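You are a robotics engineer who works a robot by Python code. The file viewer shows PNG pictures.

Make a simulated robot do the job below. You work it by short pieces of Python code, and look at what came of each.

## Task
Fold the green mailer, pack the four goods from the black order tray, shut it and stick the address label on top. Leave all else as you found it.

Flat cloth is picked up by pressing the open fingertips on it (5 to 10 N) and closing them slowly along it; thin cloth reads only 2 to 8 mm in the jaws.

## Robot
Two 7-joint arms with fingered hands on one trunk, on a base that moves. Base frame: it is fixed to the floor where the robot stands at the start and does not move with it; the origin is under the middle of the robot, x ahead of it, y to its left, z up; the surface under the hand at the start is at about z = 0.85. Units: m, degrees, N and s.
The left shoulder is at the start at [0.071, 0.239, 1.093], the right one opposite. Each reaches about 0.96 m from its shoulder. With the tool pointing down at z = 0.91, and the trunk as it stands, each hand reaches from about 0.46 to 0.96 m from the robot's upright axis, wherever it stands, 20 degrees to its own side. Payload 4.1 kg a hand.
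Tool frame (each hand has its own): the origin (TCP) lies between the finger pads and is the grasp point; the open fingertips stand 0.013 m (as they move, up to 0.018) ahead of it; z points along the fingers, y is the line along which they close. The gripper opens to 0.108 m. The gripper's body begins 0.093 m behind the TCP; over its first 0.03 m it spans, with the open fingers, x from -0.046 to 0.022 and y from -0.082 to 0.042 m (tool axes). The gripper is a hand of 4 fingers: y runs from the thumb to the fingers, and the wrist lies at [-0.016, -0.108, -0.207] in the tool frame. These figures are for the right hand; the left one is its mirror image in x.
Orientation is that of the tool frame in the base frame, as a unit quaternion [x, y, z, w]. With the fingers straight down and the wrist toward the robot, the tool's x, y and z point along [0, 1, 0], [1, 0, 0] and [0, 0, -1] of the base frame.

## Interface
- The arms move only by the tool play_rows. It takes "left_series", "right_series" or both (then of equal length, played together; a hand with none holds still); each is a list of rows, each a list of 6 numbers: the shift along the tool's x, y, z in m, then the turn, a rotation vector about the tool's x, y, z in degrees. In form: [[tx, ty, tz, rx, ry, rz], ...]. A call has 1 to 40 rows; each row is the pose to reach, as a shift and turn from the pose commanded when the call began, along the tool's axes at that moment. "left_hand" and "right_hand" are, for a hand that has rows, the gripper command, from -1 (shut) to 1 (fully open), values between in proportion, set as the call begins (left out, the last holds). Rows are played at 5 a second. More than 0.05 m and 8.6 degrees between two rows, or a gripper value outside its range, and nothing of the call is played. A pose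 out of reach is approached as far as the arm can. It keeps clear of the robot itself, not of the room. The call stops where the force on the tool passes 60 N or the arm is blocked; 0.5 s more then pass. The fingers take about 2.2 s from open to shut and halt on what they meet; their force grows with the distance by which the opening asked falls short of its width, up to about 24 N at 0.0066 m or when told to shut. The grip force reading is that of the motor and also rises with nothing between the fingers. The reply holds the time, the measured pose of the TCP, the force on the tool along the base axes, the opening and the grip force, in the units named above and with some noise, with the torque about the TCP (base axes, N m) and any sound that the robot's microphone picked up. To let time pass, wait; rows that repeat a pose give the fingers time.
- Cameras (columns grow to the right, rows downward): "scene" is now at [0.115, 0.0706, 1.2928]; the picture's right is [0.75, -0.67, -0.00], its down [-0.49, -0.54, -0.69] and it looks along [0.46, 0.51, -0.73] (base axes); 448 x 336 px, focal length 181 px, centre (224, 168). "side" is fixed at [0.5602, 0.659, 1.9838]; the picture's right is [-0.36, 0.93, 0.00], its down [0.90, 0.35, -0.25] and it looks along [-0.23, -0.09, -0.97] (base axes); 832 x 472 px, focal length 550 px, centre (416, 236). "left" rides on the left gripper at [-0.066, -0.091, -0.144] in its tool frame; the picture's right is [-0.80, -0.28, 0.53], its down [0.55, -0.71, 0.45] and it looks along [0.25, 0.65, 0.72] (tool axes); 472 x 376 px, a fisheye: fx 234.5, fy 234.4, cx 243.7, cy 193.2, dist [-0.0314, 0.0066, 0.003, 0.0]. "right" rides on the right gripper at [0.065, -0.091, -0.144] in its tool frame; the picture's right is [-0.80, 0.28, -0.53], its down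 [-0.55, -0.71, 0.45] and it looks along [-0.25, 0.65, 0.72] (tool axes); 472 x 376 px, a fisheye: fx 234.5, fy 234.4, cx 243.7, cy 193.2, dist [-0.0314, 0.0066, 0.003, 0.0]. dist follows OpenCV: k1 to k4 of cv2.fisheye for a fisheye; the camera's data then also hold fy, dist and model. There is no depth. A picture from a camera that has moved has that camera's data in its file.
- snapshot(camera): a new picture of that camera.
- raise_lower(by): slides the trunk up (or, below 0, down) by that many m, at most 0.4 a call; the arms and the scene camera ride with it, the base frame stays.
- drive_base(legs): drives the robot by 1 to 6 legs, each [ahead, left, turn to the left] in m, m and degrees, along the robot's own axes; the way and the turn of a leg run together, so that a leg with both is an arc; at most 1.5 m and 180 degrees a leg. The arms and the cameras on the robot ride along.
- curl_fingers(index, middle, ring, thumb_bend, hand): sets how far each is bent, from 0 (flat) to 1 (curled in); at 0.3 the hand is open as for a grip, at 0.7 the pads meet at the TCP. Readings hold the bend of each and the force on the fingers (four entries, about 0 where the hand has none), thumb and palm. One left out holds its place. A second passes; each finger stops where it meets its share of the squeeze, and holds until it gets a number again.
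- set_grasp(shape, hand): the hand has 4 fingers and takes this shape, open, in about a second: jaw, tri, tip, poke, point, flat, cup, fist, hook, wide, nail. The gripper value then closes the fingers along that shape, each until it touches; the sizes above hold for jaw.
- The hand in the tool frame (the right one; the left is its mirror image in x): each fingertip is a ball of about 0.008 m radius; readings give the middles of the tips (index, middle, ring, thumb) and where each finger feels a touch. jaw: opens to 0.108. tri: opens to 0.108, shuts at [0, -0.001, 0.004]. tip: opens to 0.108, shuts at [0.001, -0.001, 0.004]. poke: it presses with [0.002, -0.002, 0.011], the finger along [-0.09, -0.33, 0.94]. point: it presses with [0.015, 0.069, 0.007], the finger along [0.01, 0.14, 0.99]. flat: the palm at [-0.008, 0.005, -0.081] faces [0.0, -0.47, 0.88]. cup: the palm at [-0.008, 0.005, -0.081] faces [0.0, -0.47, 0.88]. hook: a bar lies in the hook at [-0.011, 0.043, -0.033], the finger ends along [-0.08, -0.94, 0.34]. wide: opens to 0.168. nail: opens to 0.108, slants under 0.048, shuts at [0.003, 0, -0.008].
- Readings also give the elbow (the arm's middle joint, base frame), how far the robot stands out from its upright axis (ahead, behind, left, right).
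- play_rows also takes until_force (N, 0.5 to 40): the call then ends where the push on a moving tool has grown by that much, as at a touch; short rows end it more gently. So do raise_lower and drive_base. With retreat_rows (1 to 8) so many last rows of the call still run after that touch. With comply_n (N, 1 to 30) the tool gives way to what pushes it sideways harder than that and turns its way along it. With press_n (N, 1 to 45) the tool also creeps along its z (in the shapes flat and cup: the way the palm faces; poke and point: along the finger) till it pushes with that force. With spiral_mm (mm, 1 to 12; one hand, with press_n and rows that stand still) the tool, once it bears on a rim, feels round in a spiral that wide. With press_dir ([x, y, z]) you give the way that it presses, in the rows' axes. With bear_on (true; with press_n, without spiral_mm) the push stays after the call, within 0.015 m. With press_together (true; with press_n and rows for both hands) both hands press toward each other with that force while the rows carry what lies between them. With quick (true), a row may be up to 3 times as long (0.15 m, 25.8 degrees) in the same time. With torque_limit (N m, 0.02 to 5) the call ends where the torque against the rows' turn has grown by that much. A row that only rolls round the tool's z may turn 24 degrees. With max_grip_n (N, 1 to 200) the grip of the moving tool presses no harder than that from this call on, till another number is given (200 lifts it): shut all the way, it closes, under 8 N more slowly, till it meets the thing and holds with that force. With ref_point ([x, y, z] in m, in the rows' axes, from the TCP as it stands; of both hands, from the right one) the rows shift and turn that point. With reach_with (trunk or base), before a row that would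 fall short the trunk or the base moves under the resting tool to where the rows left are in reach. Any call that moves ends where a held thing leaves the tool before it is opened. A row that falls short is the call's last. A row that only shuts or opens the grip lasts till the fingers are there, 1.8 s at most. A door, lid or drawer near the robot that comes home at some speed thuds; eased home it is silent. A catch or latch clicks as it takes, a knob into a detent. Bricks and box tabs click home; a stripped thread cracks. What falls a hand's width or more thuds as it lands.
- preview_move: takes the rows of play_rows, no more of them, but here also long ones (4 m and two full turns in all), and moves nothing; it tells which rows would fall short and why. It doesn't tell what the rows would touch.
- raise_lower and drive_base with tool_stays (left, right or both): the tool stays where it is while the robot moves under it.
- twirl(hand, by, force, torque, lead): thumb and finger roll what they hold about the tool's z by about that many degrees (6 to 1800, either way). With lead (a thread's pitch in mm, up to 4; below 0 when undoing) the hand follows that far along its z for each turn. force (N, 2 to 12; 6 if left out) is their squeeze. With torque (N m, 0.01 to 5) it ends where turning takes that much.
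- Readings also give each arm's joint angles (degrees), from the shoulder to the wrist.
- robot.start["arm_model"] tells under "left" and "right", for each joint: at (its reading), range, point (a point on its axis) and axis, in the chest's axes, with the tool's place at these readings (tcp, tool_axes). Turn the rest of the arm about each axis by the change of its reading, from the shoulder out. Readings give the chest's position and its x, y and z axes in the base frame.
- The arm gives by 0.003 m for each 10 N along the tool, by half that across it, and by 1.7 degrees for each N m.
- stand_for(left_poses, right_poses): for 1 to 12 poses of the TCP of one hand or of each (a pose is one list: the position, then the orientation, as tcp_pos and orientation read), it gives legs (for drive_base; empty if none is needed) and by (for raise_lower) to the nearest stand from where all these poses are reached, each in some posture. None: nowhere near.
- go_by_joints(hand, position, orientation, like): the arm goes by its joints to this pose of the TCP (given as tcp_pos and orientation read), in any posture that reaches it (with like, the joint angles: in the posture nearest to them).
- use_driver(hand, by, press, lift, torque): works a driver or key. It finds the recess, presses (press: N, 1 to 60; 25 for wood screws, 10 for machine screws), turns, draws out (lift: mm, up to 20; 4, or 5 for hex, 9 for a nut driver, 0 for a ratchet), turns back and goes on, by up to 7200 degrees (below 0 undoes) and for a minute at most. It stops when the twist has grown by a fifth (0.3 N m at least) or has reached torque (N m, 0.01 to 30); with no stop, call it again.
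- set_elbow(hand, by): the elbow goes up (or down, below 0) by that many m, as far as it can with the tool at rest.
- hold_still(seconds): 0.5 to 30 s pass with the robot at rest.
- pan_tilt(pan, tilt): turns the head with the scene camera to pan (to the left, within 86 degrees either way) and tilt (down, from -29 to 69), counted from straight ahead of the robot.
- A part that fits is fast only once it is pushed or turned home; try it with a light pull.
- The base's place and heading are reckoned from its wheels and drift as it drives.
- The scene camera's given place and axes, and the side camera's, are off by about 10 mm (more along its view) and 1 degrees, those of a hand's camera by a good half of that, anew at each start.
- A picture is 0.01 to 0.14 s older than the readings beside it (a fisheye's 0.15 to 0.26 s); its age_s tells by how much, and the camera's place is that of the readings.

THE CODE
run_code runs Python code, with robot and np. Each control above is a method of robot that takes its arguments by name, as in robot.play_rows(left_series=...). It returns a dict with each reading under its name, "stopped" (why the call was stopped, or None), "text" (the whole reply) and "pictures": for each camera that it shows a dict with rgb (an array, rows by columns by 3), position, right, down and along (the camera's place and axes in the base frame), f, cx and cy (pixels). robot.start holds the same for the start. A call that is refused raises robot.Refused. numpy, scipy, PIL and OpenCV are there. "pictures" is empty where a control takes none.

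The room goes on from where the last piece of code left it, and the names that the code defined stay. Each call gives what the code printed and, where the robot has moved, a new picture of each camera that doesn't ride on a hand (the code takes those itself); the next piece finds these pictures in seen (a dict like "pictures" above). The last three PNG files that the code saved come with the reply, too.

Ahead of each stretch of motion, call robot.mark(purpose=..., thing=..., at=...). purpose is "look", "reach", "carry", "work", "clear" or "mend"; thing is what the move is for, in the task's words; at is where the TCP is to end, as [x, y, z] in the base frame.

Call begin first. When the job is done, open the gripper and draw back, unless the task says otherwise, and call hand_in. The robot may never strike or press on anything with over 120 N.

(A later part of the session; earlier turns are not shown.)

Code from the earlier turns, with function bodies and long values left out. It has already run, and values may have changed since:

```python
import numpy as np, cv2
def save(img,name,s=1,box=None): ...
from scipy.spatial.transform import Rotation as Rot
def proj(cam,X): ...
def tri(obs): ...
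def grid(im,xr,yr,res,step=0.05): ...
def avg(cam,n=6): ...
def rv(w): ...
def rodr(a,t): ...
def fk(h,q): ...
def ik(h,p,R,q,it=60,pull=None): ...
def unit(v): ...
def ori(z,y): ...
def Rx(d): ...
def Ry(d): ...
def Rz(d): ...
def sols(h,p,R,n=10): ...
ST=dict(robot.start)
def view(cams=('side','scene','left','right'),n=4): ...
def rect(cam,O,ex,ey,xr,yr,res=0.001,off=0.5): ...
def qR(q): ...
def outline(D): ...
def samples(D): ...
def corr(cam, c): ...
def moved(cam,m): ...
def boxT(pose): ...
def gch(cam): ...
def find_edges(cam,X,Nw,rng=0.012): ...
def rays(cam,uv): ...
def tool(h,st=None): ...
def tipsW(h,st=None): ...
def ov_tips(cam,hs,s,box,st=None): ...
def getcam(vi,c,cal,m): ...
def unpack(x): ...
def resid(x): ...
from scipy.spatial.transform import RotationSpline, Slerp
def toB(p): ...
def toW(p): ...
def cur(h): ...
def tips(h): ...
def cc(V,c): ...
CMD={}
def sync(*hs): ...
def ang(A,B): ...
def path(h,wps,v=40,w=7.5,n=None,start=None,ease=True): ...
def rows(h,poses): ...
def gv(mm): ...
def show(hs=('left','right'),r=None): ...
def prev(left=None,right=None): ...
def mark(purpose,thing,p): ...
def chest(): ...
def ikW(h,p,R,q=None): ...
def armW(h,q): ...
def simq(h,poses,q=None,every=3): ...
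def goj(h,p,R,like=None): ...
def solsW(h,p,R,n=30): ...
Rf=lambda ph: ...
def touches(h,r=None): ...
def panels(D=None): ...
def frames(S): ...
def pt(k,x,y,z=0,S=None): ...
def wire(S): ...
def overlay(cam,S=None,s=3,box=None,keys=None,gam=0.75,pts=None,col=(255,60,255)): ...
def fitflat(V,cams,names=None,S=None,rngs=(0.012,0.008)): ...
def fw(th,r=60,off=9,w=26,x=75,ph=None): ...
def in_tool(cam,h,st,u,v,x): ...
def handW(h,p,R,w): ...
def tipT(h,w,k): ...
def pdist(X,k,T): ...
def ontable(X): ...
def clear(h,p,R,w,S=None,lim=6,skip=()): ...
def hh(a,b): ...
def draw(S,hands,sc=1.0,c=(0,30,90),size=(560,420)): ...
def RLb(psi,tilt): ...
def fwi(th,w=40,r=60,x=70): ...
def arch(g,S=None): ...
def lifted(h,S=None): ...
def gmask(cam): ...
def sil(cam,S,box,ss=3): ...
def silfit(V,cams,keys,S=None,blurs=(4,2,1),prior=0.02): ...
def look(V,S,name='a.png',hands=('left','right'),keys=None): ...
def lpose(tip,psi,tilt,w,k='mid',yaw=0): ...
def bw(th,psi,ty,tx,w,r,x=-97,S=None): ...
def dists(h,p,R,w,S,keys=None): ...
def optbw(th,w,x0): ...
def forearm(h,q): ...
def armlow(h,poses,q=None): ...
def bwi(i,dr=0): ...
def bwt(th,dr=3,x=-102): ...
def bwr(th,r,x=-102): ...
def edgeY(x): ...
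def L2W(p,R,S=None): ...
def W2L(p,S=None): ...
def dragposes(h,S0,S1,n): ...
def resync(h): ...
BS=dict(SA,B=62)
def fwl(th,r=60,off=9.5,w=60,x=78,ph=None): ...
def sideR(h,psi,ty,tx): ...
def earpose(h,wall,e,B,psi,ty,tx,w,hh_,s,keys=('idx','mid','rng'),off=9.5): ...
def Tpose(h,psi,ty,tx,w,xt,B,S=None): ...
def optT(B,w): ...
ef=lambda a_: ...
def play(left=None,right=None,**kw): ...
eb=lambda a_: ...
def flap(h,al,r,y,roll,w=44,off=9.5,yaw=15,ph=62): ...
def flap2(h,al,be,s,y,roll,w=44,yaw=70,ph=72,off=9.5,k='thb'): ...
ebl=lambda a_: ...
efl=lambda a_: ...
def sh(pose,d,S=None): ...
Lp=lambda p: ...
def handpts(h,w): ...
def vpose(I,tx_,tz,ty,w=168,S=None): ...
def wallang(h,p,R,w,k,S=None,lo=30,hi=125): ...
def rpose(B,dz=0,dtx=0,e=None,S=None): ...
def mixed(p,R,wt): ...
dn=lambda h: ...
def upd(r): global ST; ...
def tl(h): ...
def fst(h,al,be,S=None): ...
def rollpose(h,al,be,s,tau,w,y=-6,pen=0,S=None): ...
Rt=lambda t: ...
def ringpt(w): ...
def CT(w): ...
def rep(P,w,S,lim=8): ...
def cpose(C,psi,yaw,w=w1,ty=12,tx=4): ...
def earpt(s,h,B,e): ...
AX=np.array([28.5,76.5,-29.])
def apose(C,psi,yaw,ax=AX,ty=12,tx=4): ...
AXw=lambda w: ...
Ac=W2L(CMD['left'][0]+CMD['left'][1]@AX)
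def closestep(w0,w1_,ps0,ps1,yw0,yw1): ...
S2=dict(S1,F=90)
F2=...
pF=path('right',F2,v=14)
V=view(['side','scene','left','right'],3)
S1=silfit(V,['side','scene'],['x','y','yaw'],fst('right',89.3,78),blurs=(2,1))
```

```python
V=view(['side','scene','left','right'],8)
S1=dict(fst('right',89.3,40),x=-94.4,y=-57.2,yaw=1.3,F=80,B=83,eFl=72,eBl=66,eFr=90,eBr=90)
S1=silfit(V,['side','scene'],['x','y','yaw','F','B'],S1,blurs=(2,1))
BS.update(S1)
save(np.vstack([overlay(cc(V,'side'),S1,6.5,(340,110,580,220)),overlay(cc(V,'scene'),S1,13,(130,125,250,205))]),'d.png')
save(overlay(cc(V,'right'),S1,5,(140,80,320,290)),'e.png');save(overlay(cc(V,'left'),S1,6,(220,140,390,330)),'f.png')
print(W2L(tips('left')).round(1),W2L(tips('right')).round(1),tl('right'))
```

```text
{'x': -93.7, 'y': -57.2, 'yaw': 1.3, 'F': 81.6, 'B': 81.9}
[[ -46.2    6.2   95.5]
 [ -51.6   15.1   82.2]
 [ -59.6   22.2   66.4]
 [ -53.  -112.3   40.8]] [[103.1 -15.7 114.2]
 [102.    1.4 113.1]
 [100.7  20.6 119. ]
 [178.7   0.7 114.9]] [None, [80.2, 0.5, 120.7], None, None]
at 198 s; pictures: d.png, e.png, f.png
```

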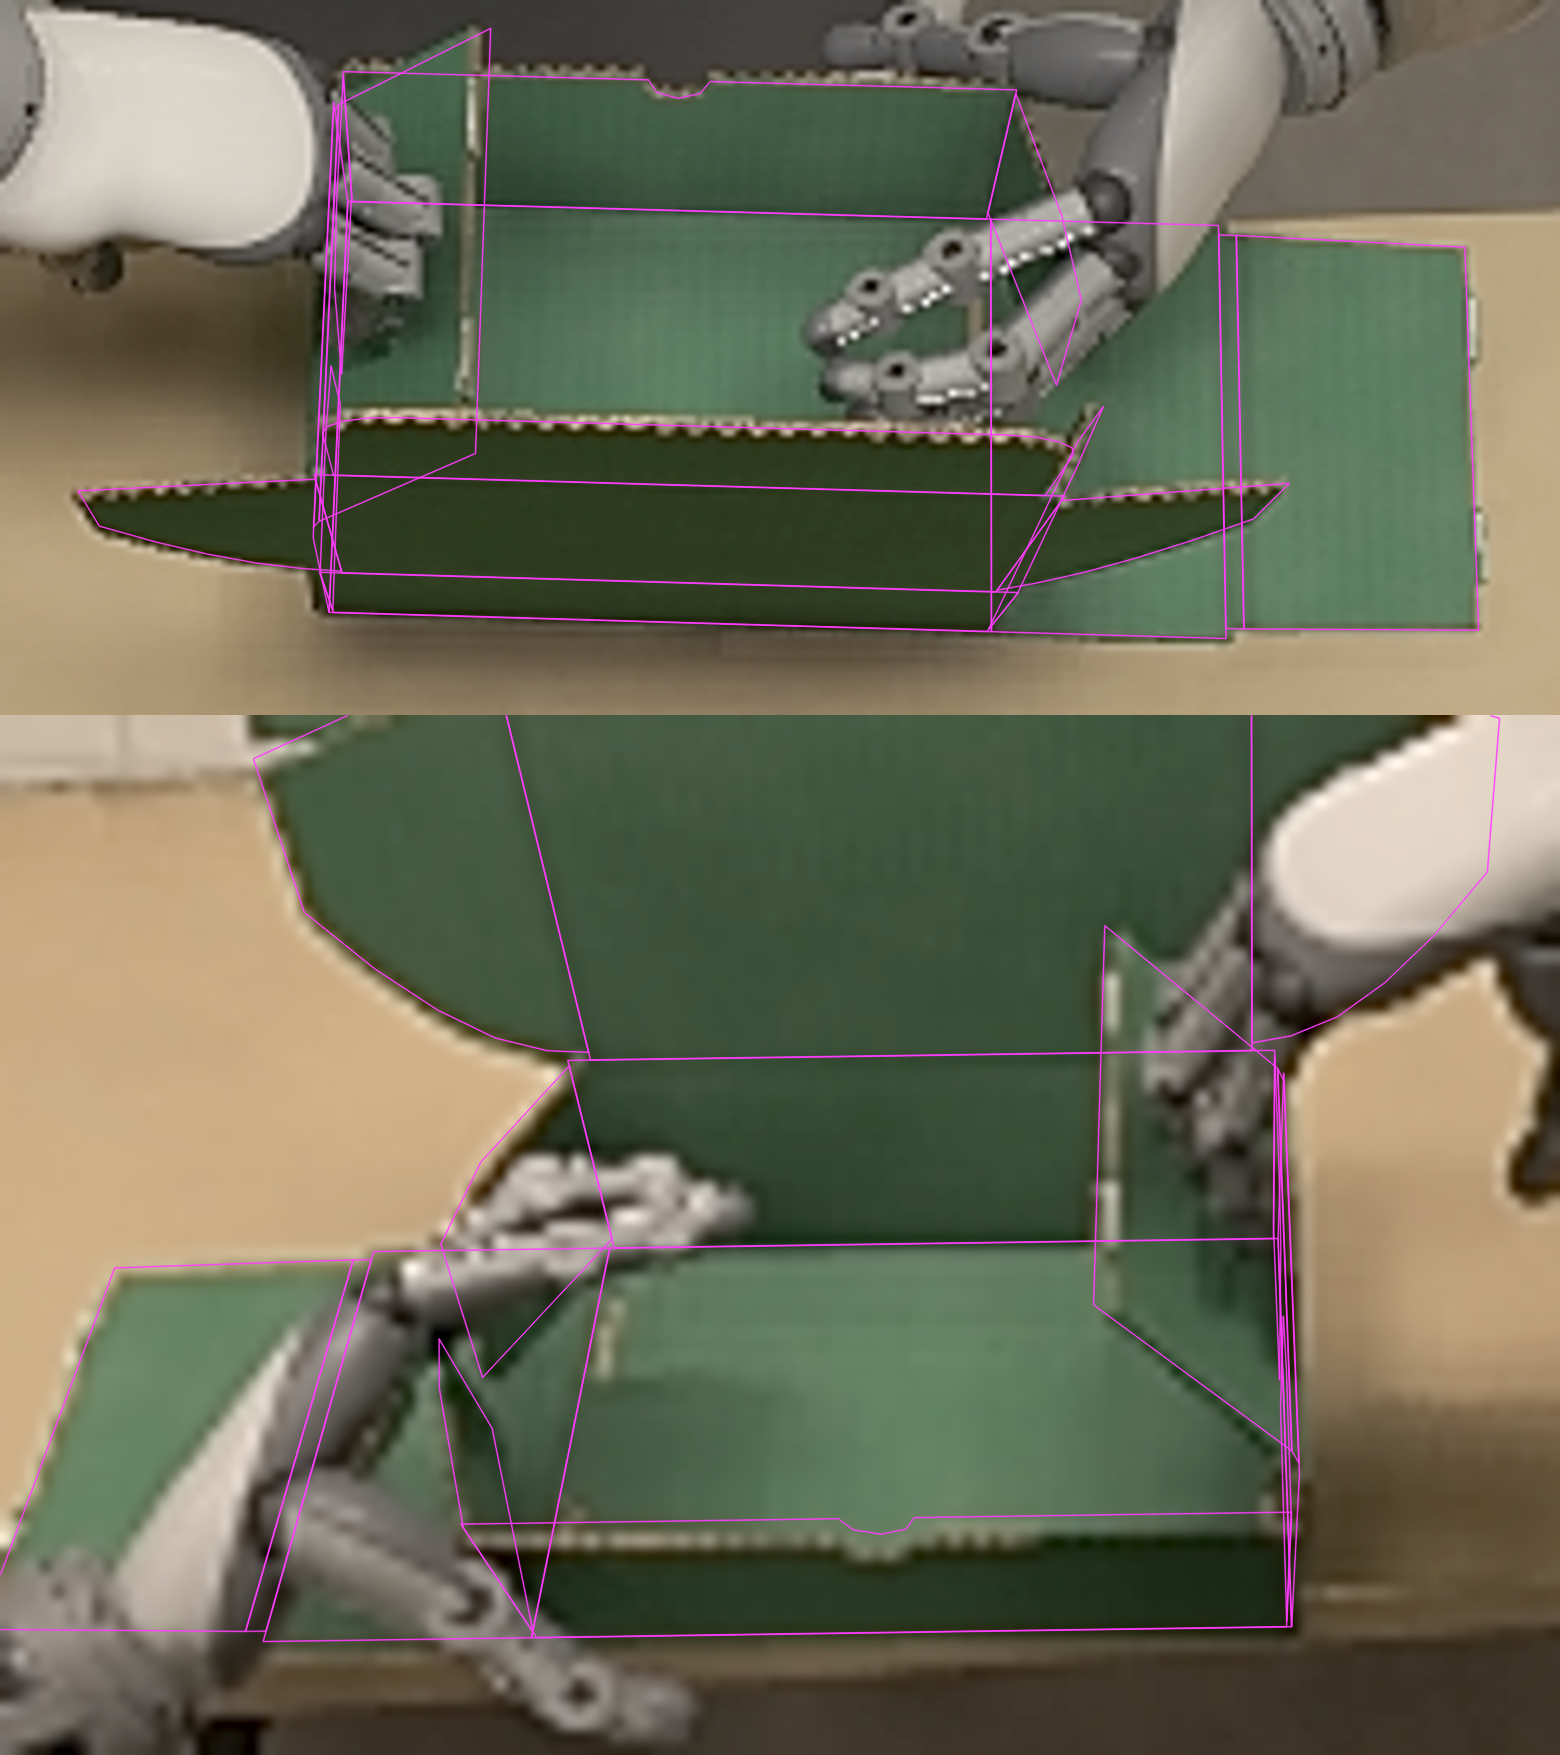

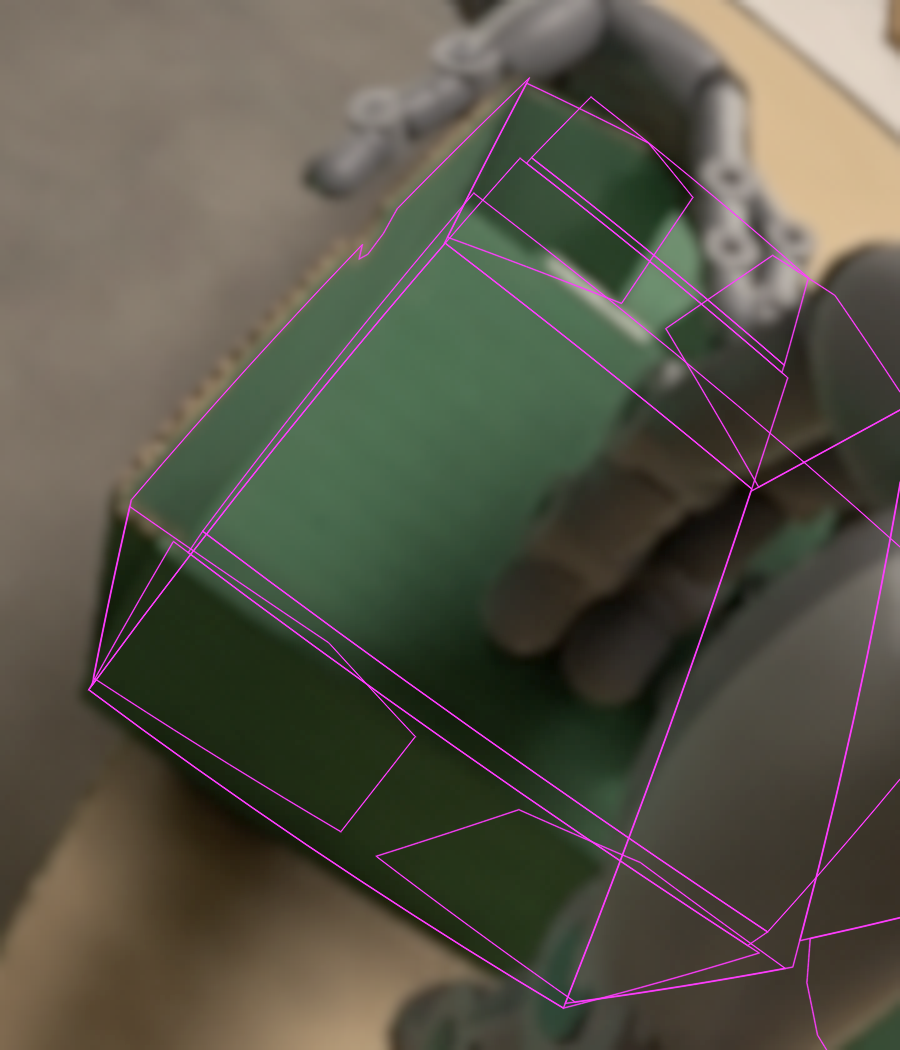

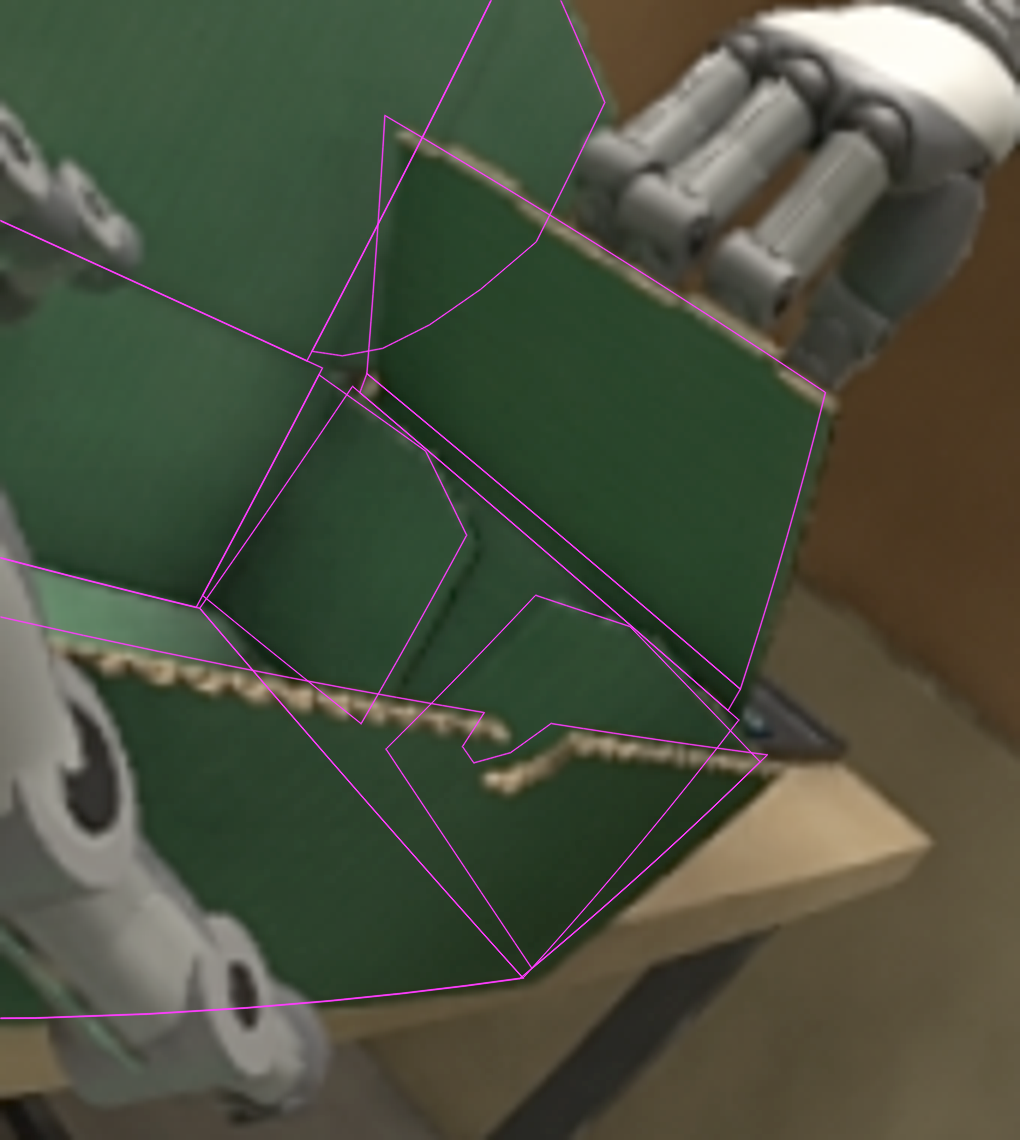

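```python
BS.update(fst('right',89.3,37),x=-94.2,y=-57.6,yaw=1.3,F=79,B=82,eBl=66,eFl=72)
sync('left');pl,Rl=CMD['left'];print(W2L(pl),clear('left',pl,Rl,117,BS,10))
G=lambda p,ps,ty:L2W(p,sideR('left',ps,ty,0))
WP=[(pl+[3,0,26],Slerp([0,1],Rot.from_matrix([Rl,G([0,0,0],-10,45)[1]]))(.25).as_matrix()),G([-54,-74,104],-6,55),G([-58,-85,76],0,80),G([-58,-83,46],0,84)]
pG=path('left',WP,v=22,w=7.5)
for i,P in enumerate(pG):
    w_=max(50,117-9*i);rep(P,w_,BS,9)
print(hh((*pG[-1],50),(*rollpose('right',89.3,90,52,0,60),60)),armlow('left',pG));q=simq('left',pG,every=4);prev(left=pG)
```

```text
[-50.17599945 -50.88123028  69.2       ] ['F:thb0 -3', 'eFl:rng0 -5']
[-49. -51.  80.] rng [-60.  20.  77.] thb [ -51. -112.   53.] ['F:thb0 -3', 'eFl:thb0 -1']
[-47. -51.  96.] rng [-57.  16.  89.] thb [ -48. -108.   71.] ['F:thb1 6']
[-48. -53.  99.] rng [-60.   9.  90.] thb [ -49. -107.   78.] []
[-49. -58. 101.] rng [-64.  -1.  91.] thb [ -51. -109.   84.] []
[-51. -64. 103.] rng [-69. -12.  91.] thb [ -53. -111.   89.] []
[-53. -70. 104.] rng [-73. -24.  92.] thb [ -55. -113.   93.] []
[-54. -74. 104.] rng [-77. -33.  93.] thb [ -56. -113.   96.] []
[-55. -78. 101.] rng [-80. -42.  91.] thb [ -57. -113.   94.] []
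[-57. -82.  93.] rng [-82. -48.  85.] thb [ -59. -115.   88.] []
[-58. -85.  83.] rng [-84. -51.  77.] thb [ -60. -117.   79.] []
[-58. -85.  67.] rng [-85. -52.  63.] thb [ -60. -118.   64.] []
[-58. -84.  52.] rng [-85. -51.  49.] thb [ -61. -117.   49.] []
[-58. -83.  46.] rng [-85. -50.  43.] thb [ -61. -116.   43.] []
idx0-mid0 85 [137, 170, 196, 220, 243, 262, 273, None, None, None, None, None, None]
0 [3, 50, -26, 122, 102, -11, 9] elbow [-513. -524.  137.] 
4 [74, 76, -102, 135, 162, 33, -22] elbow [-547. -335.  435.] 
7 [111, 52, -145, 139, 162, 52, -1] elbow [-392. -231.  569.] MISS 29.1
8 [109, 52, -145, 138, 162, 51, -5] elbow [-396. -229.  560.] MISS 56.8
9 [107, 51, -145, 137, 162, 51, -9] elbow [-398. -225.  548.] MISS 84.0
10 [105, 50, -145, 136, 162, 53, -13] elbow [-397. -219.  533.] MISS 103.5
11 [103, 49, -145, 135, 162, 54, -14] elbow [-392. -212.  520.] MISS 107.4
12 [102, 48, -145, 134, 162, 55, -14] elbow [-390. -209.  515.] MISS 108.8
every row is in reach
left fingertips at the last pose, as now bent (base frame): [[0.11, 0.594, 0.897], [0.109, 0.612, 0.898], [0.104, 0.631, 0.9], [-0.027, 0.565, 0.901]]
at 198 s; pictures: scene, side
```

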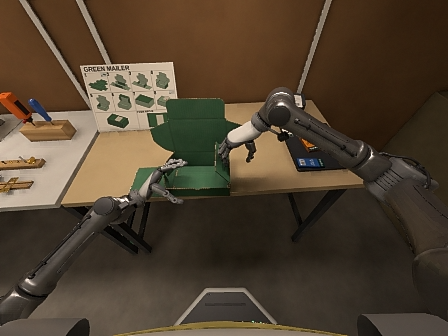

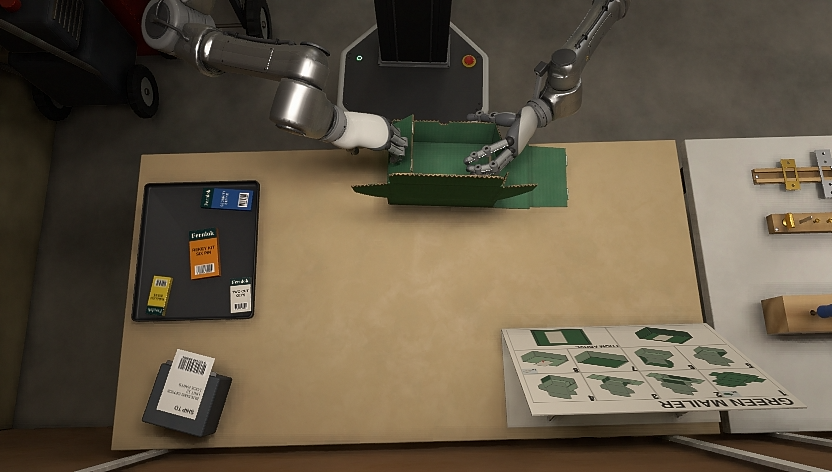

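```python
WP=[(pl+[0,-3,28],Slerp([0,1],Rot.from_matrix([Rl,G([0,0,0],-10,45)[1]]))(.2).as_matrix()),G([-52,-72,108],-6,50),G([-56,-85,80],0,70),G([-56,-83.5,48],0,73)]
pG=path('left',WP,v=20,w=6.5);print(len(pG),[clear('left',*P,max(50,117-9*i),BS,8) for i,P in enumerate(pG)])
mark('mend','front wall of the green mailer',pG[-1][0])
r=play(left=pG,left_hand=50/84-1);show(('right',));print(tl('left'),tl('right'))
V=view(['side','scene','left','right'],3)
S1=silfit(V,['side','scene'],['x','y','yaw','B'],BS,blurs=(2,1))
look(V,S1)
```

```text
13 [['F:thb0 -3', 'eFl:rng0 -2'], [], [], [], [], [], [], [], [], [], [], [], []]
  | time: 201.7
  | left joints allow a turn about the tool's z of: [270.0, -40.0]
left p [-148. -141.   47.] dcmd [ 0.3  1.4 -1. ] 0.2 F [-1.1 -1.2  0.7] w 48.8 ff [0.0, 0.0, 0.1, 0.0, 0.1, 0.0] q [12, 37, -37, 139, 15, -85, 64]
   tips [[-140.2, -110.4, 45.5], [-156.3, -110.1, 41.3], [-176.3, -108.5, 38.8], [-149.2, -173.1, 42.8]]
right p [ 47.2 -59.  118.4] dcmd [ 0.4  0.1 -0.1] 0.2 F [0.2 0.3 0.7] w 61.2 ff [0.0, 0.2, 0.0, 0.0, 0.0, 0.0] q [51, 40, -42, 112, 84, -78, -24]
   tips [[9.9, -70.7, 113.7], [9.3, -52.7, 114.5], [6.6, -34.4, 118.7], [85.0, -52.4, 114.5]]
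[] []
{'x': -145.1, 'y': -55.4, 'yaw': -5.0, 'B': 65.4}
at 202 s; pictures: scene, side, a.png, ha.png
```

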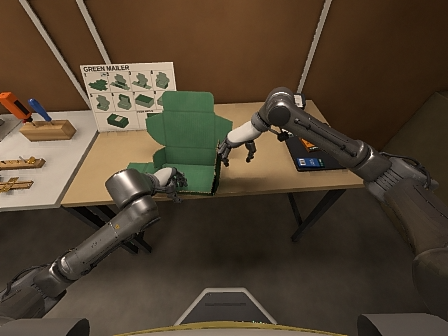

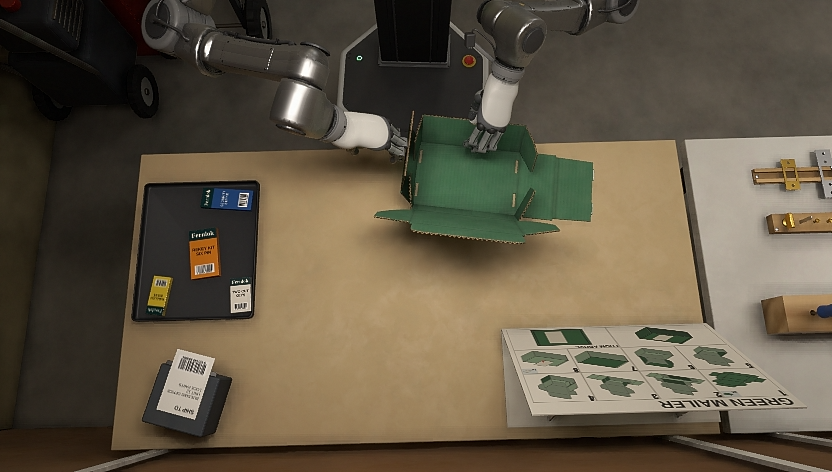

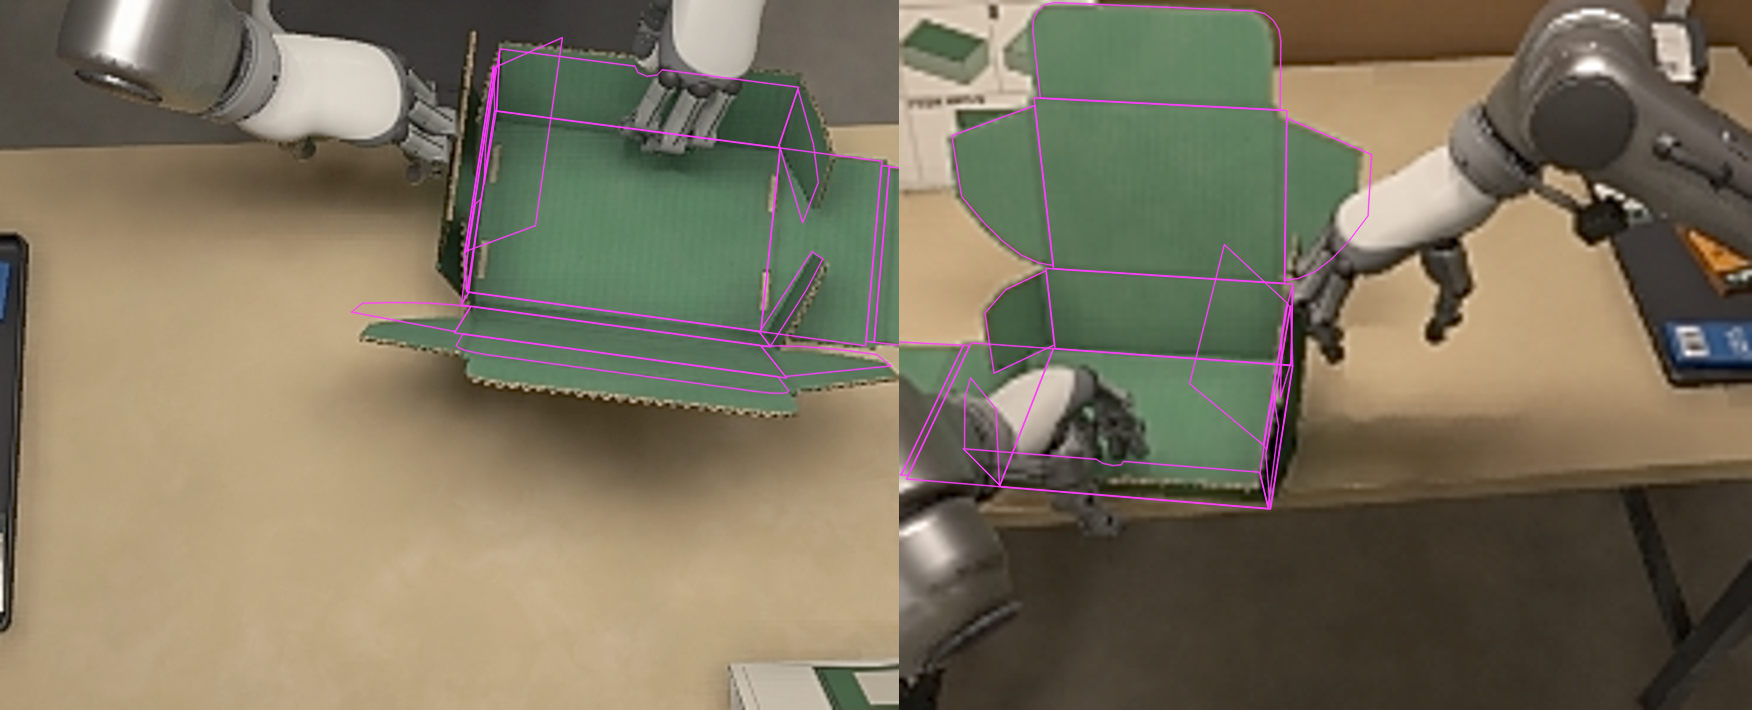

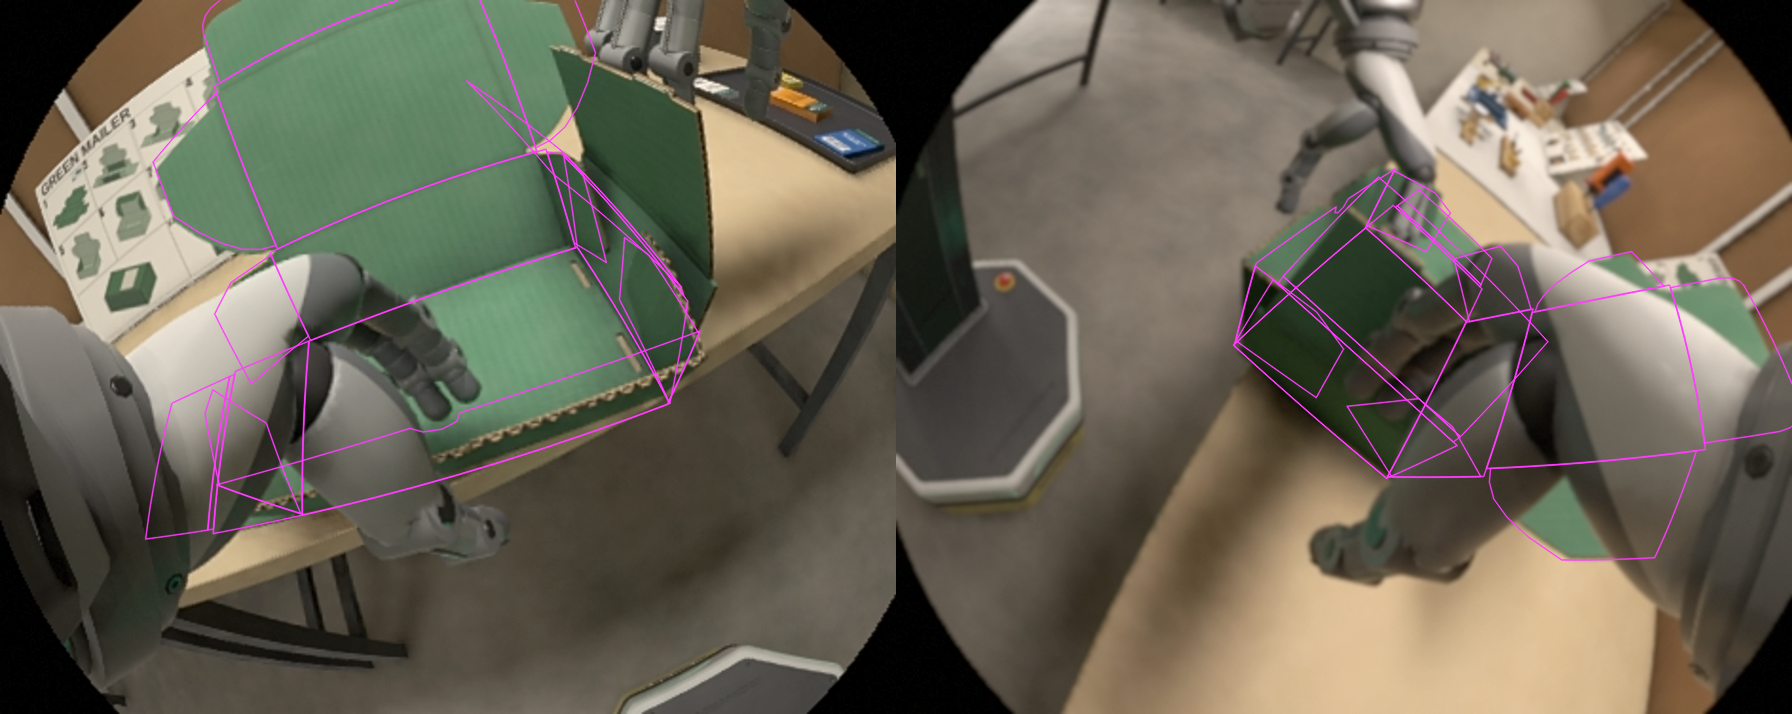

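```python
V=view(['side','scene','left','right'],4)
S1=dict(fst('right',74,18),x=-143,y=-53,yaw=-5,F=68,B=62,eFl=68,eBl=66,eFr=80,eBr=80)
S1=silfit(V,['side','scene'],['x','y','yaw','F','B','or'],S1)
S1=silfit(V,['side','scene'],['x','y','yaw','F','B','or','ir','eFl','eBl'],S1,blurs=(2,1))
BS.update(S1)
def look(V,S,name='a.png',hands=('left','right'),keys=None):
    c=toB(L2W([0,20,60],np.eye(3),S)[0]);a=proj(cc(V,'side'),c).astype(int);b=proj(cc(V,'scene'),c).astype(int)
    top=np.hstack([overlay(cc(V,'side'),S,3.2,(a[0]-140,a[1]-100,a[0]+140,a[1]+100),keys),overlay(cc(V,'scene'),S,5,(b[0]-85,b[1]-78,b[0]+85,b[1]+50),keys)])
    save(top,name)
    if hands: save(np.hstack([overlay(cc(V,c),S,1.9,keys=keys) for c in hands if c in V]),'h'+name)
look(V,S1);print(W2L(tips('left')).round(1),W2L(tips('right')).round(1),W2L(cur('right')[0]))
```

```text
{'x': -149.0, 'y': -49.7, 'yaw': -3.6, 'F': 69.6, 'B': 64.0, 'or': 77.2}
{'x': -149.6, 'y': -49.9, 'yaw': -3.7, 'F': 69.6, 'B': 64.0, 'or': 76.8, 'ir': 13.0, 'eFl': 69.9, 'eBl': 75.2}
[[  13.3  -59.7   45.5]
 [  -2.8  -60.5   41.3]
 [ -22.9  -60.2   38.8]
 [   8.4 -122.9   42.8]] [[160.5 -10.4 113.7]
 [158.7   7.5 114.5]
 [154.8  25.5 118.7]
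 [234.3  12.7 114.5]] [197.01784047   3.60187453 118.4       ]
at 202 s; pictures: a.png, ha.png
```

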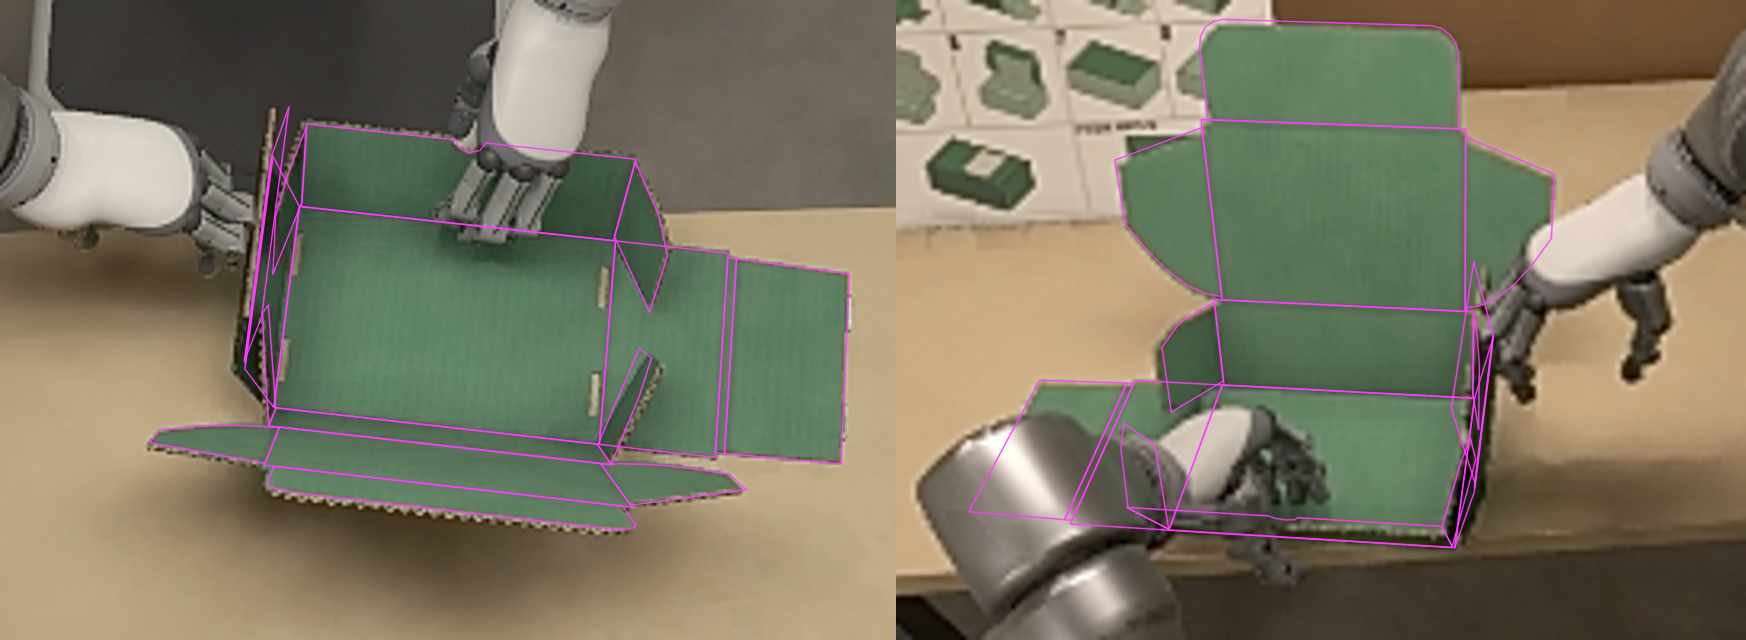

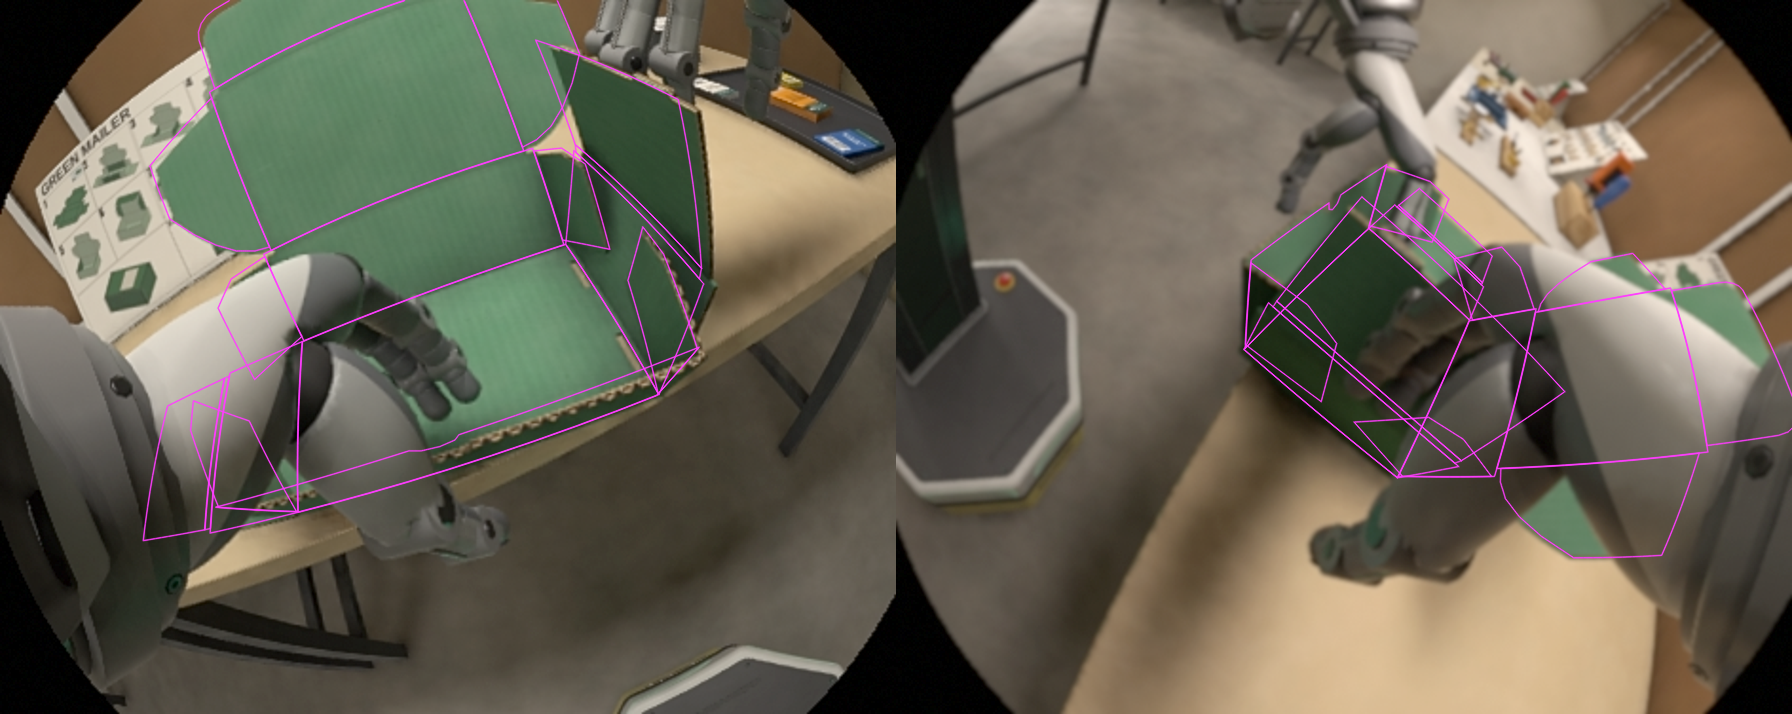

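```python
import inspect
print(BS)
V=view(['side','scene','left','right'])
look(V,BS)
```

```text
{'x': -149.6, 'y': -49.9, 'yaw': -3.7, 'z': 0, 'pitch': 0, 'roll': 0, 'F': 69.6, 'B': 64.0, 'L': 0.7, 'T': 0.0, 'eFr': 80, 'eBr': 80, 'wr': 0.0, 'or': 76.8, 'sr': 9.0, 'ir': 13.0, 'eFl': 69.9, 'eBl': 75.2, 'wl': 10.2, 'ol': 0.0, 'sl': 0.0, 'il': 0.0}
at 202 s; pictures: a.png, ha.png
```

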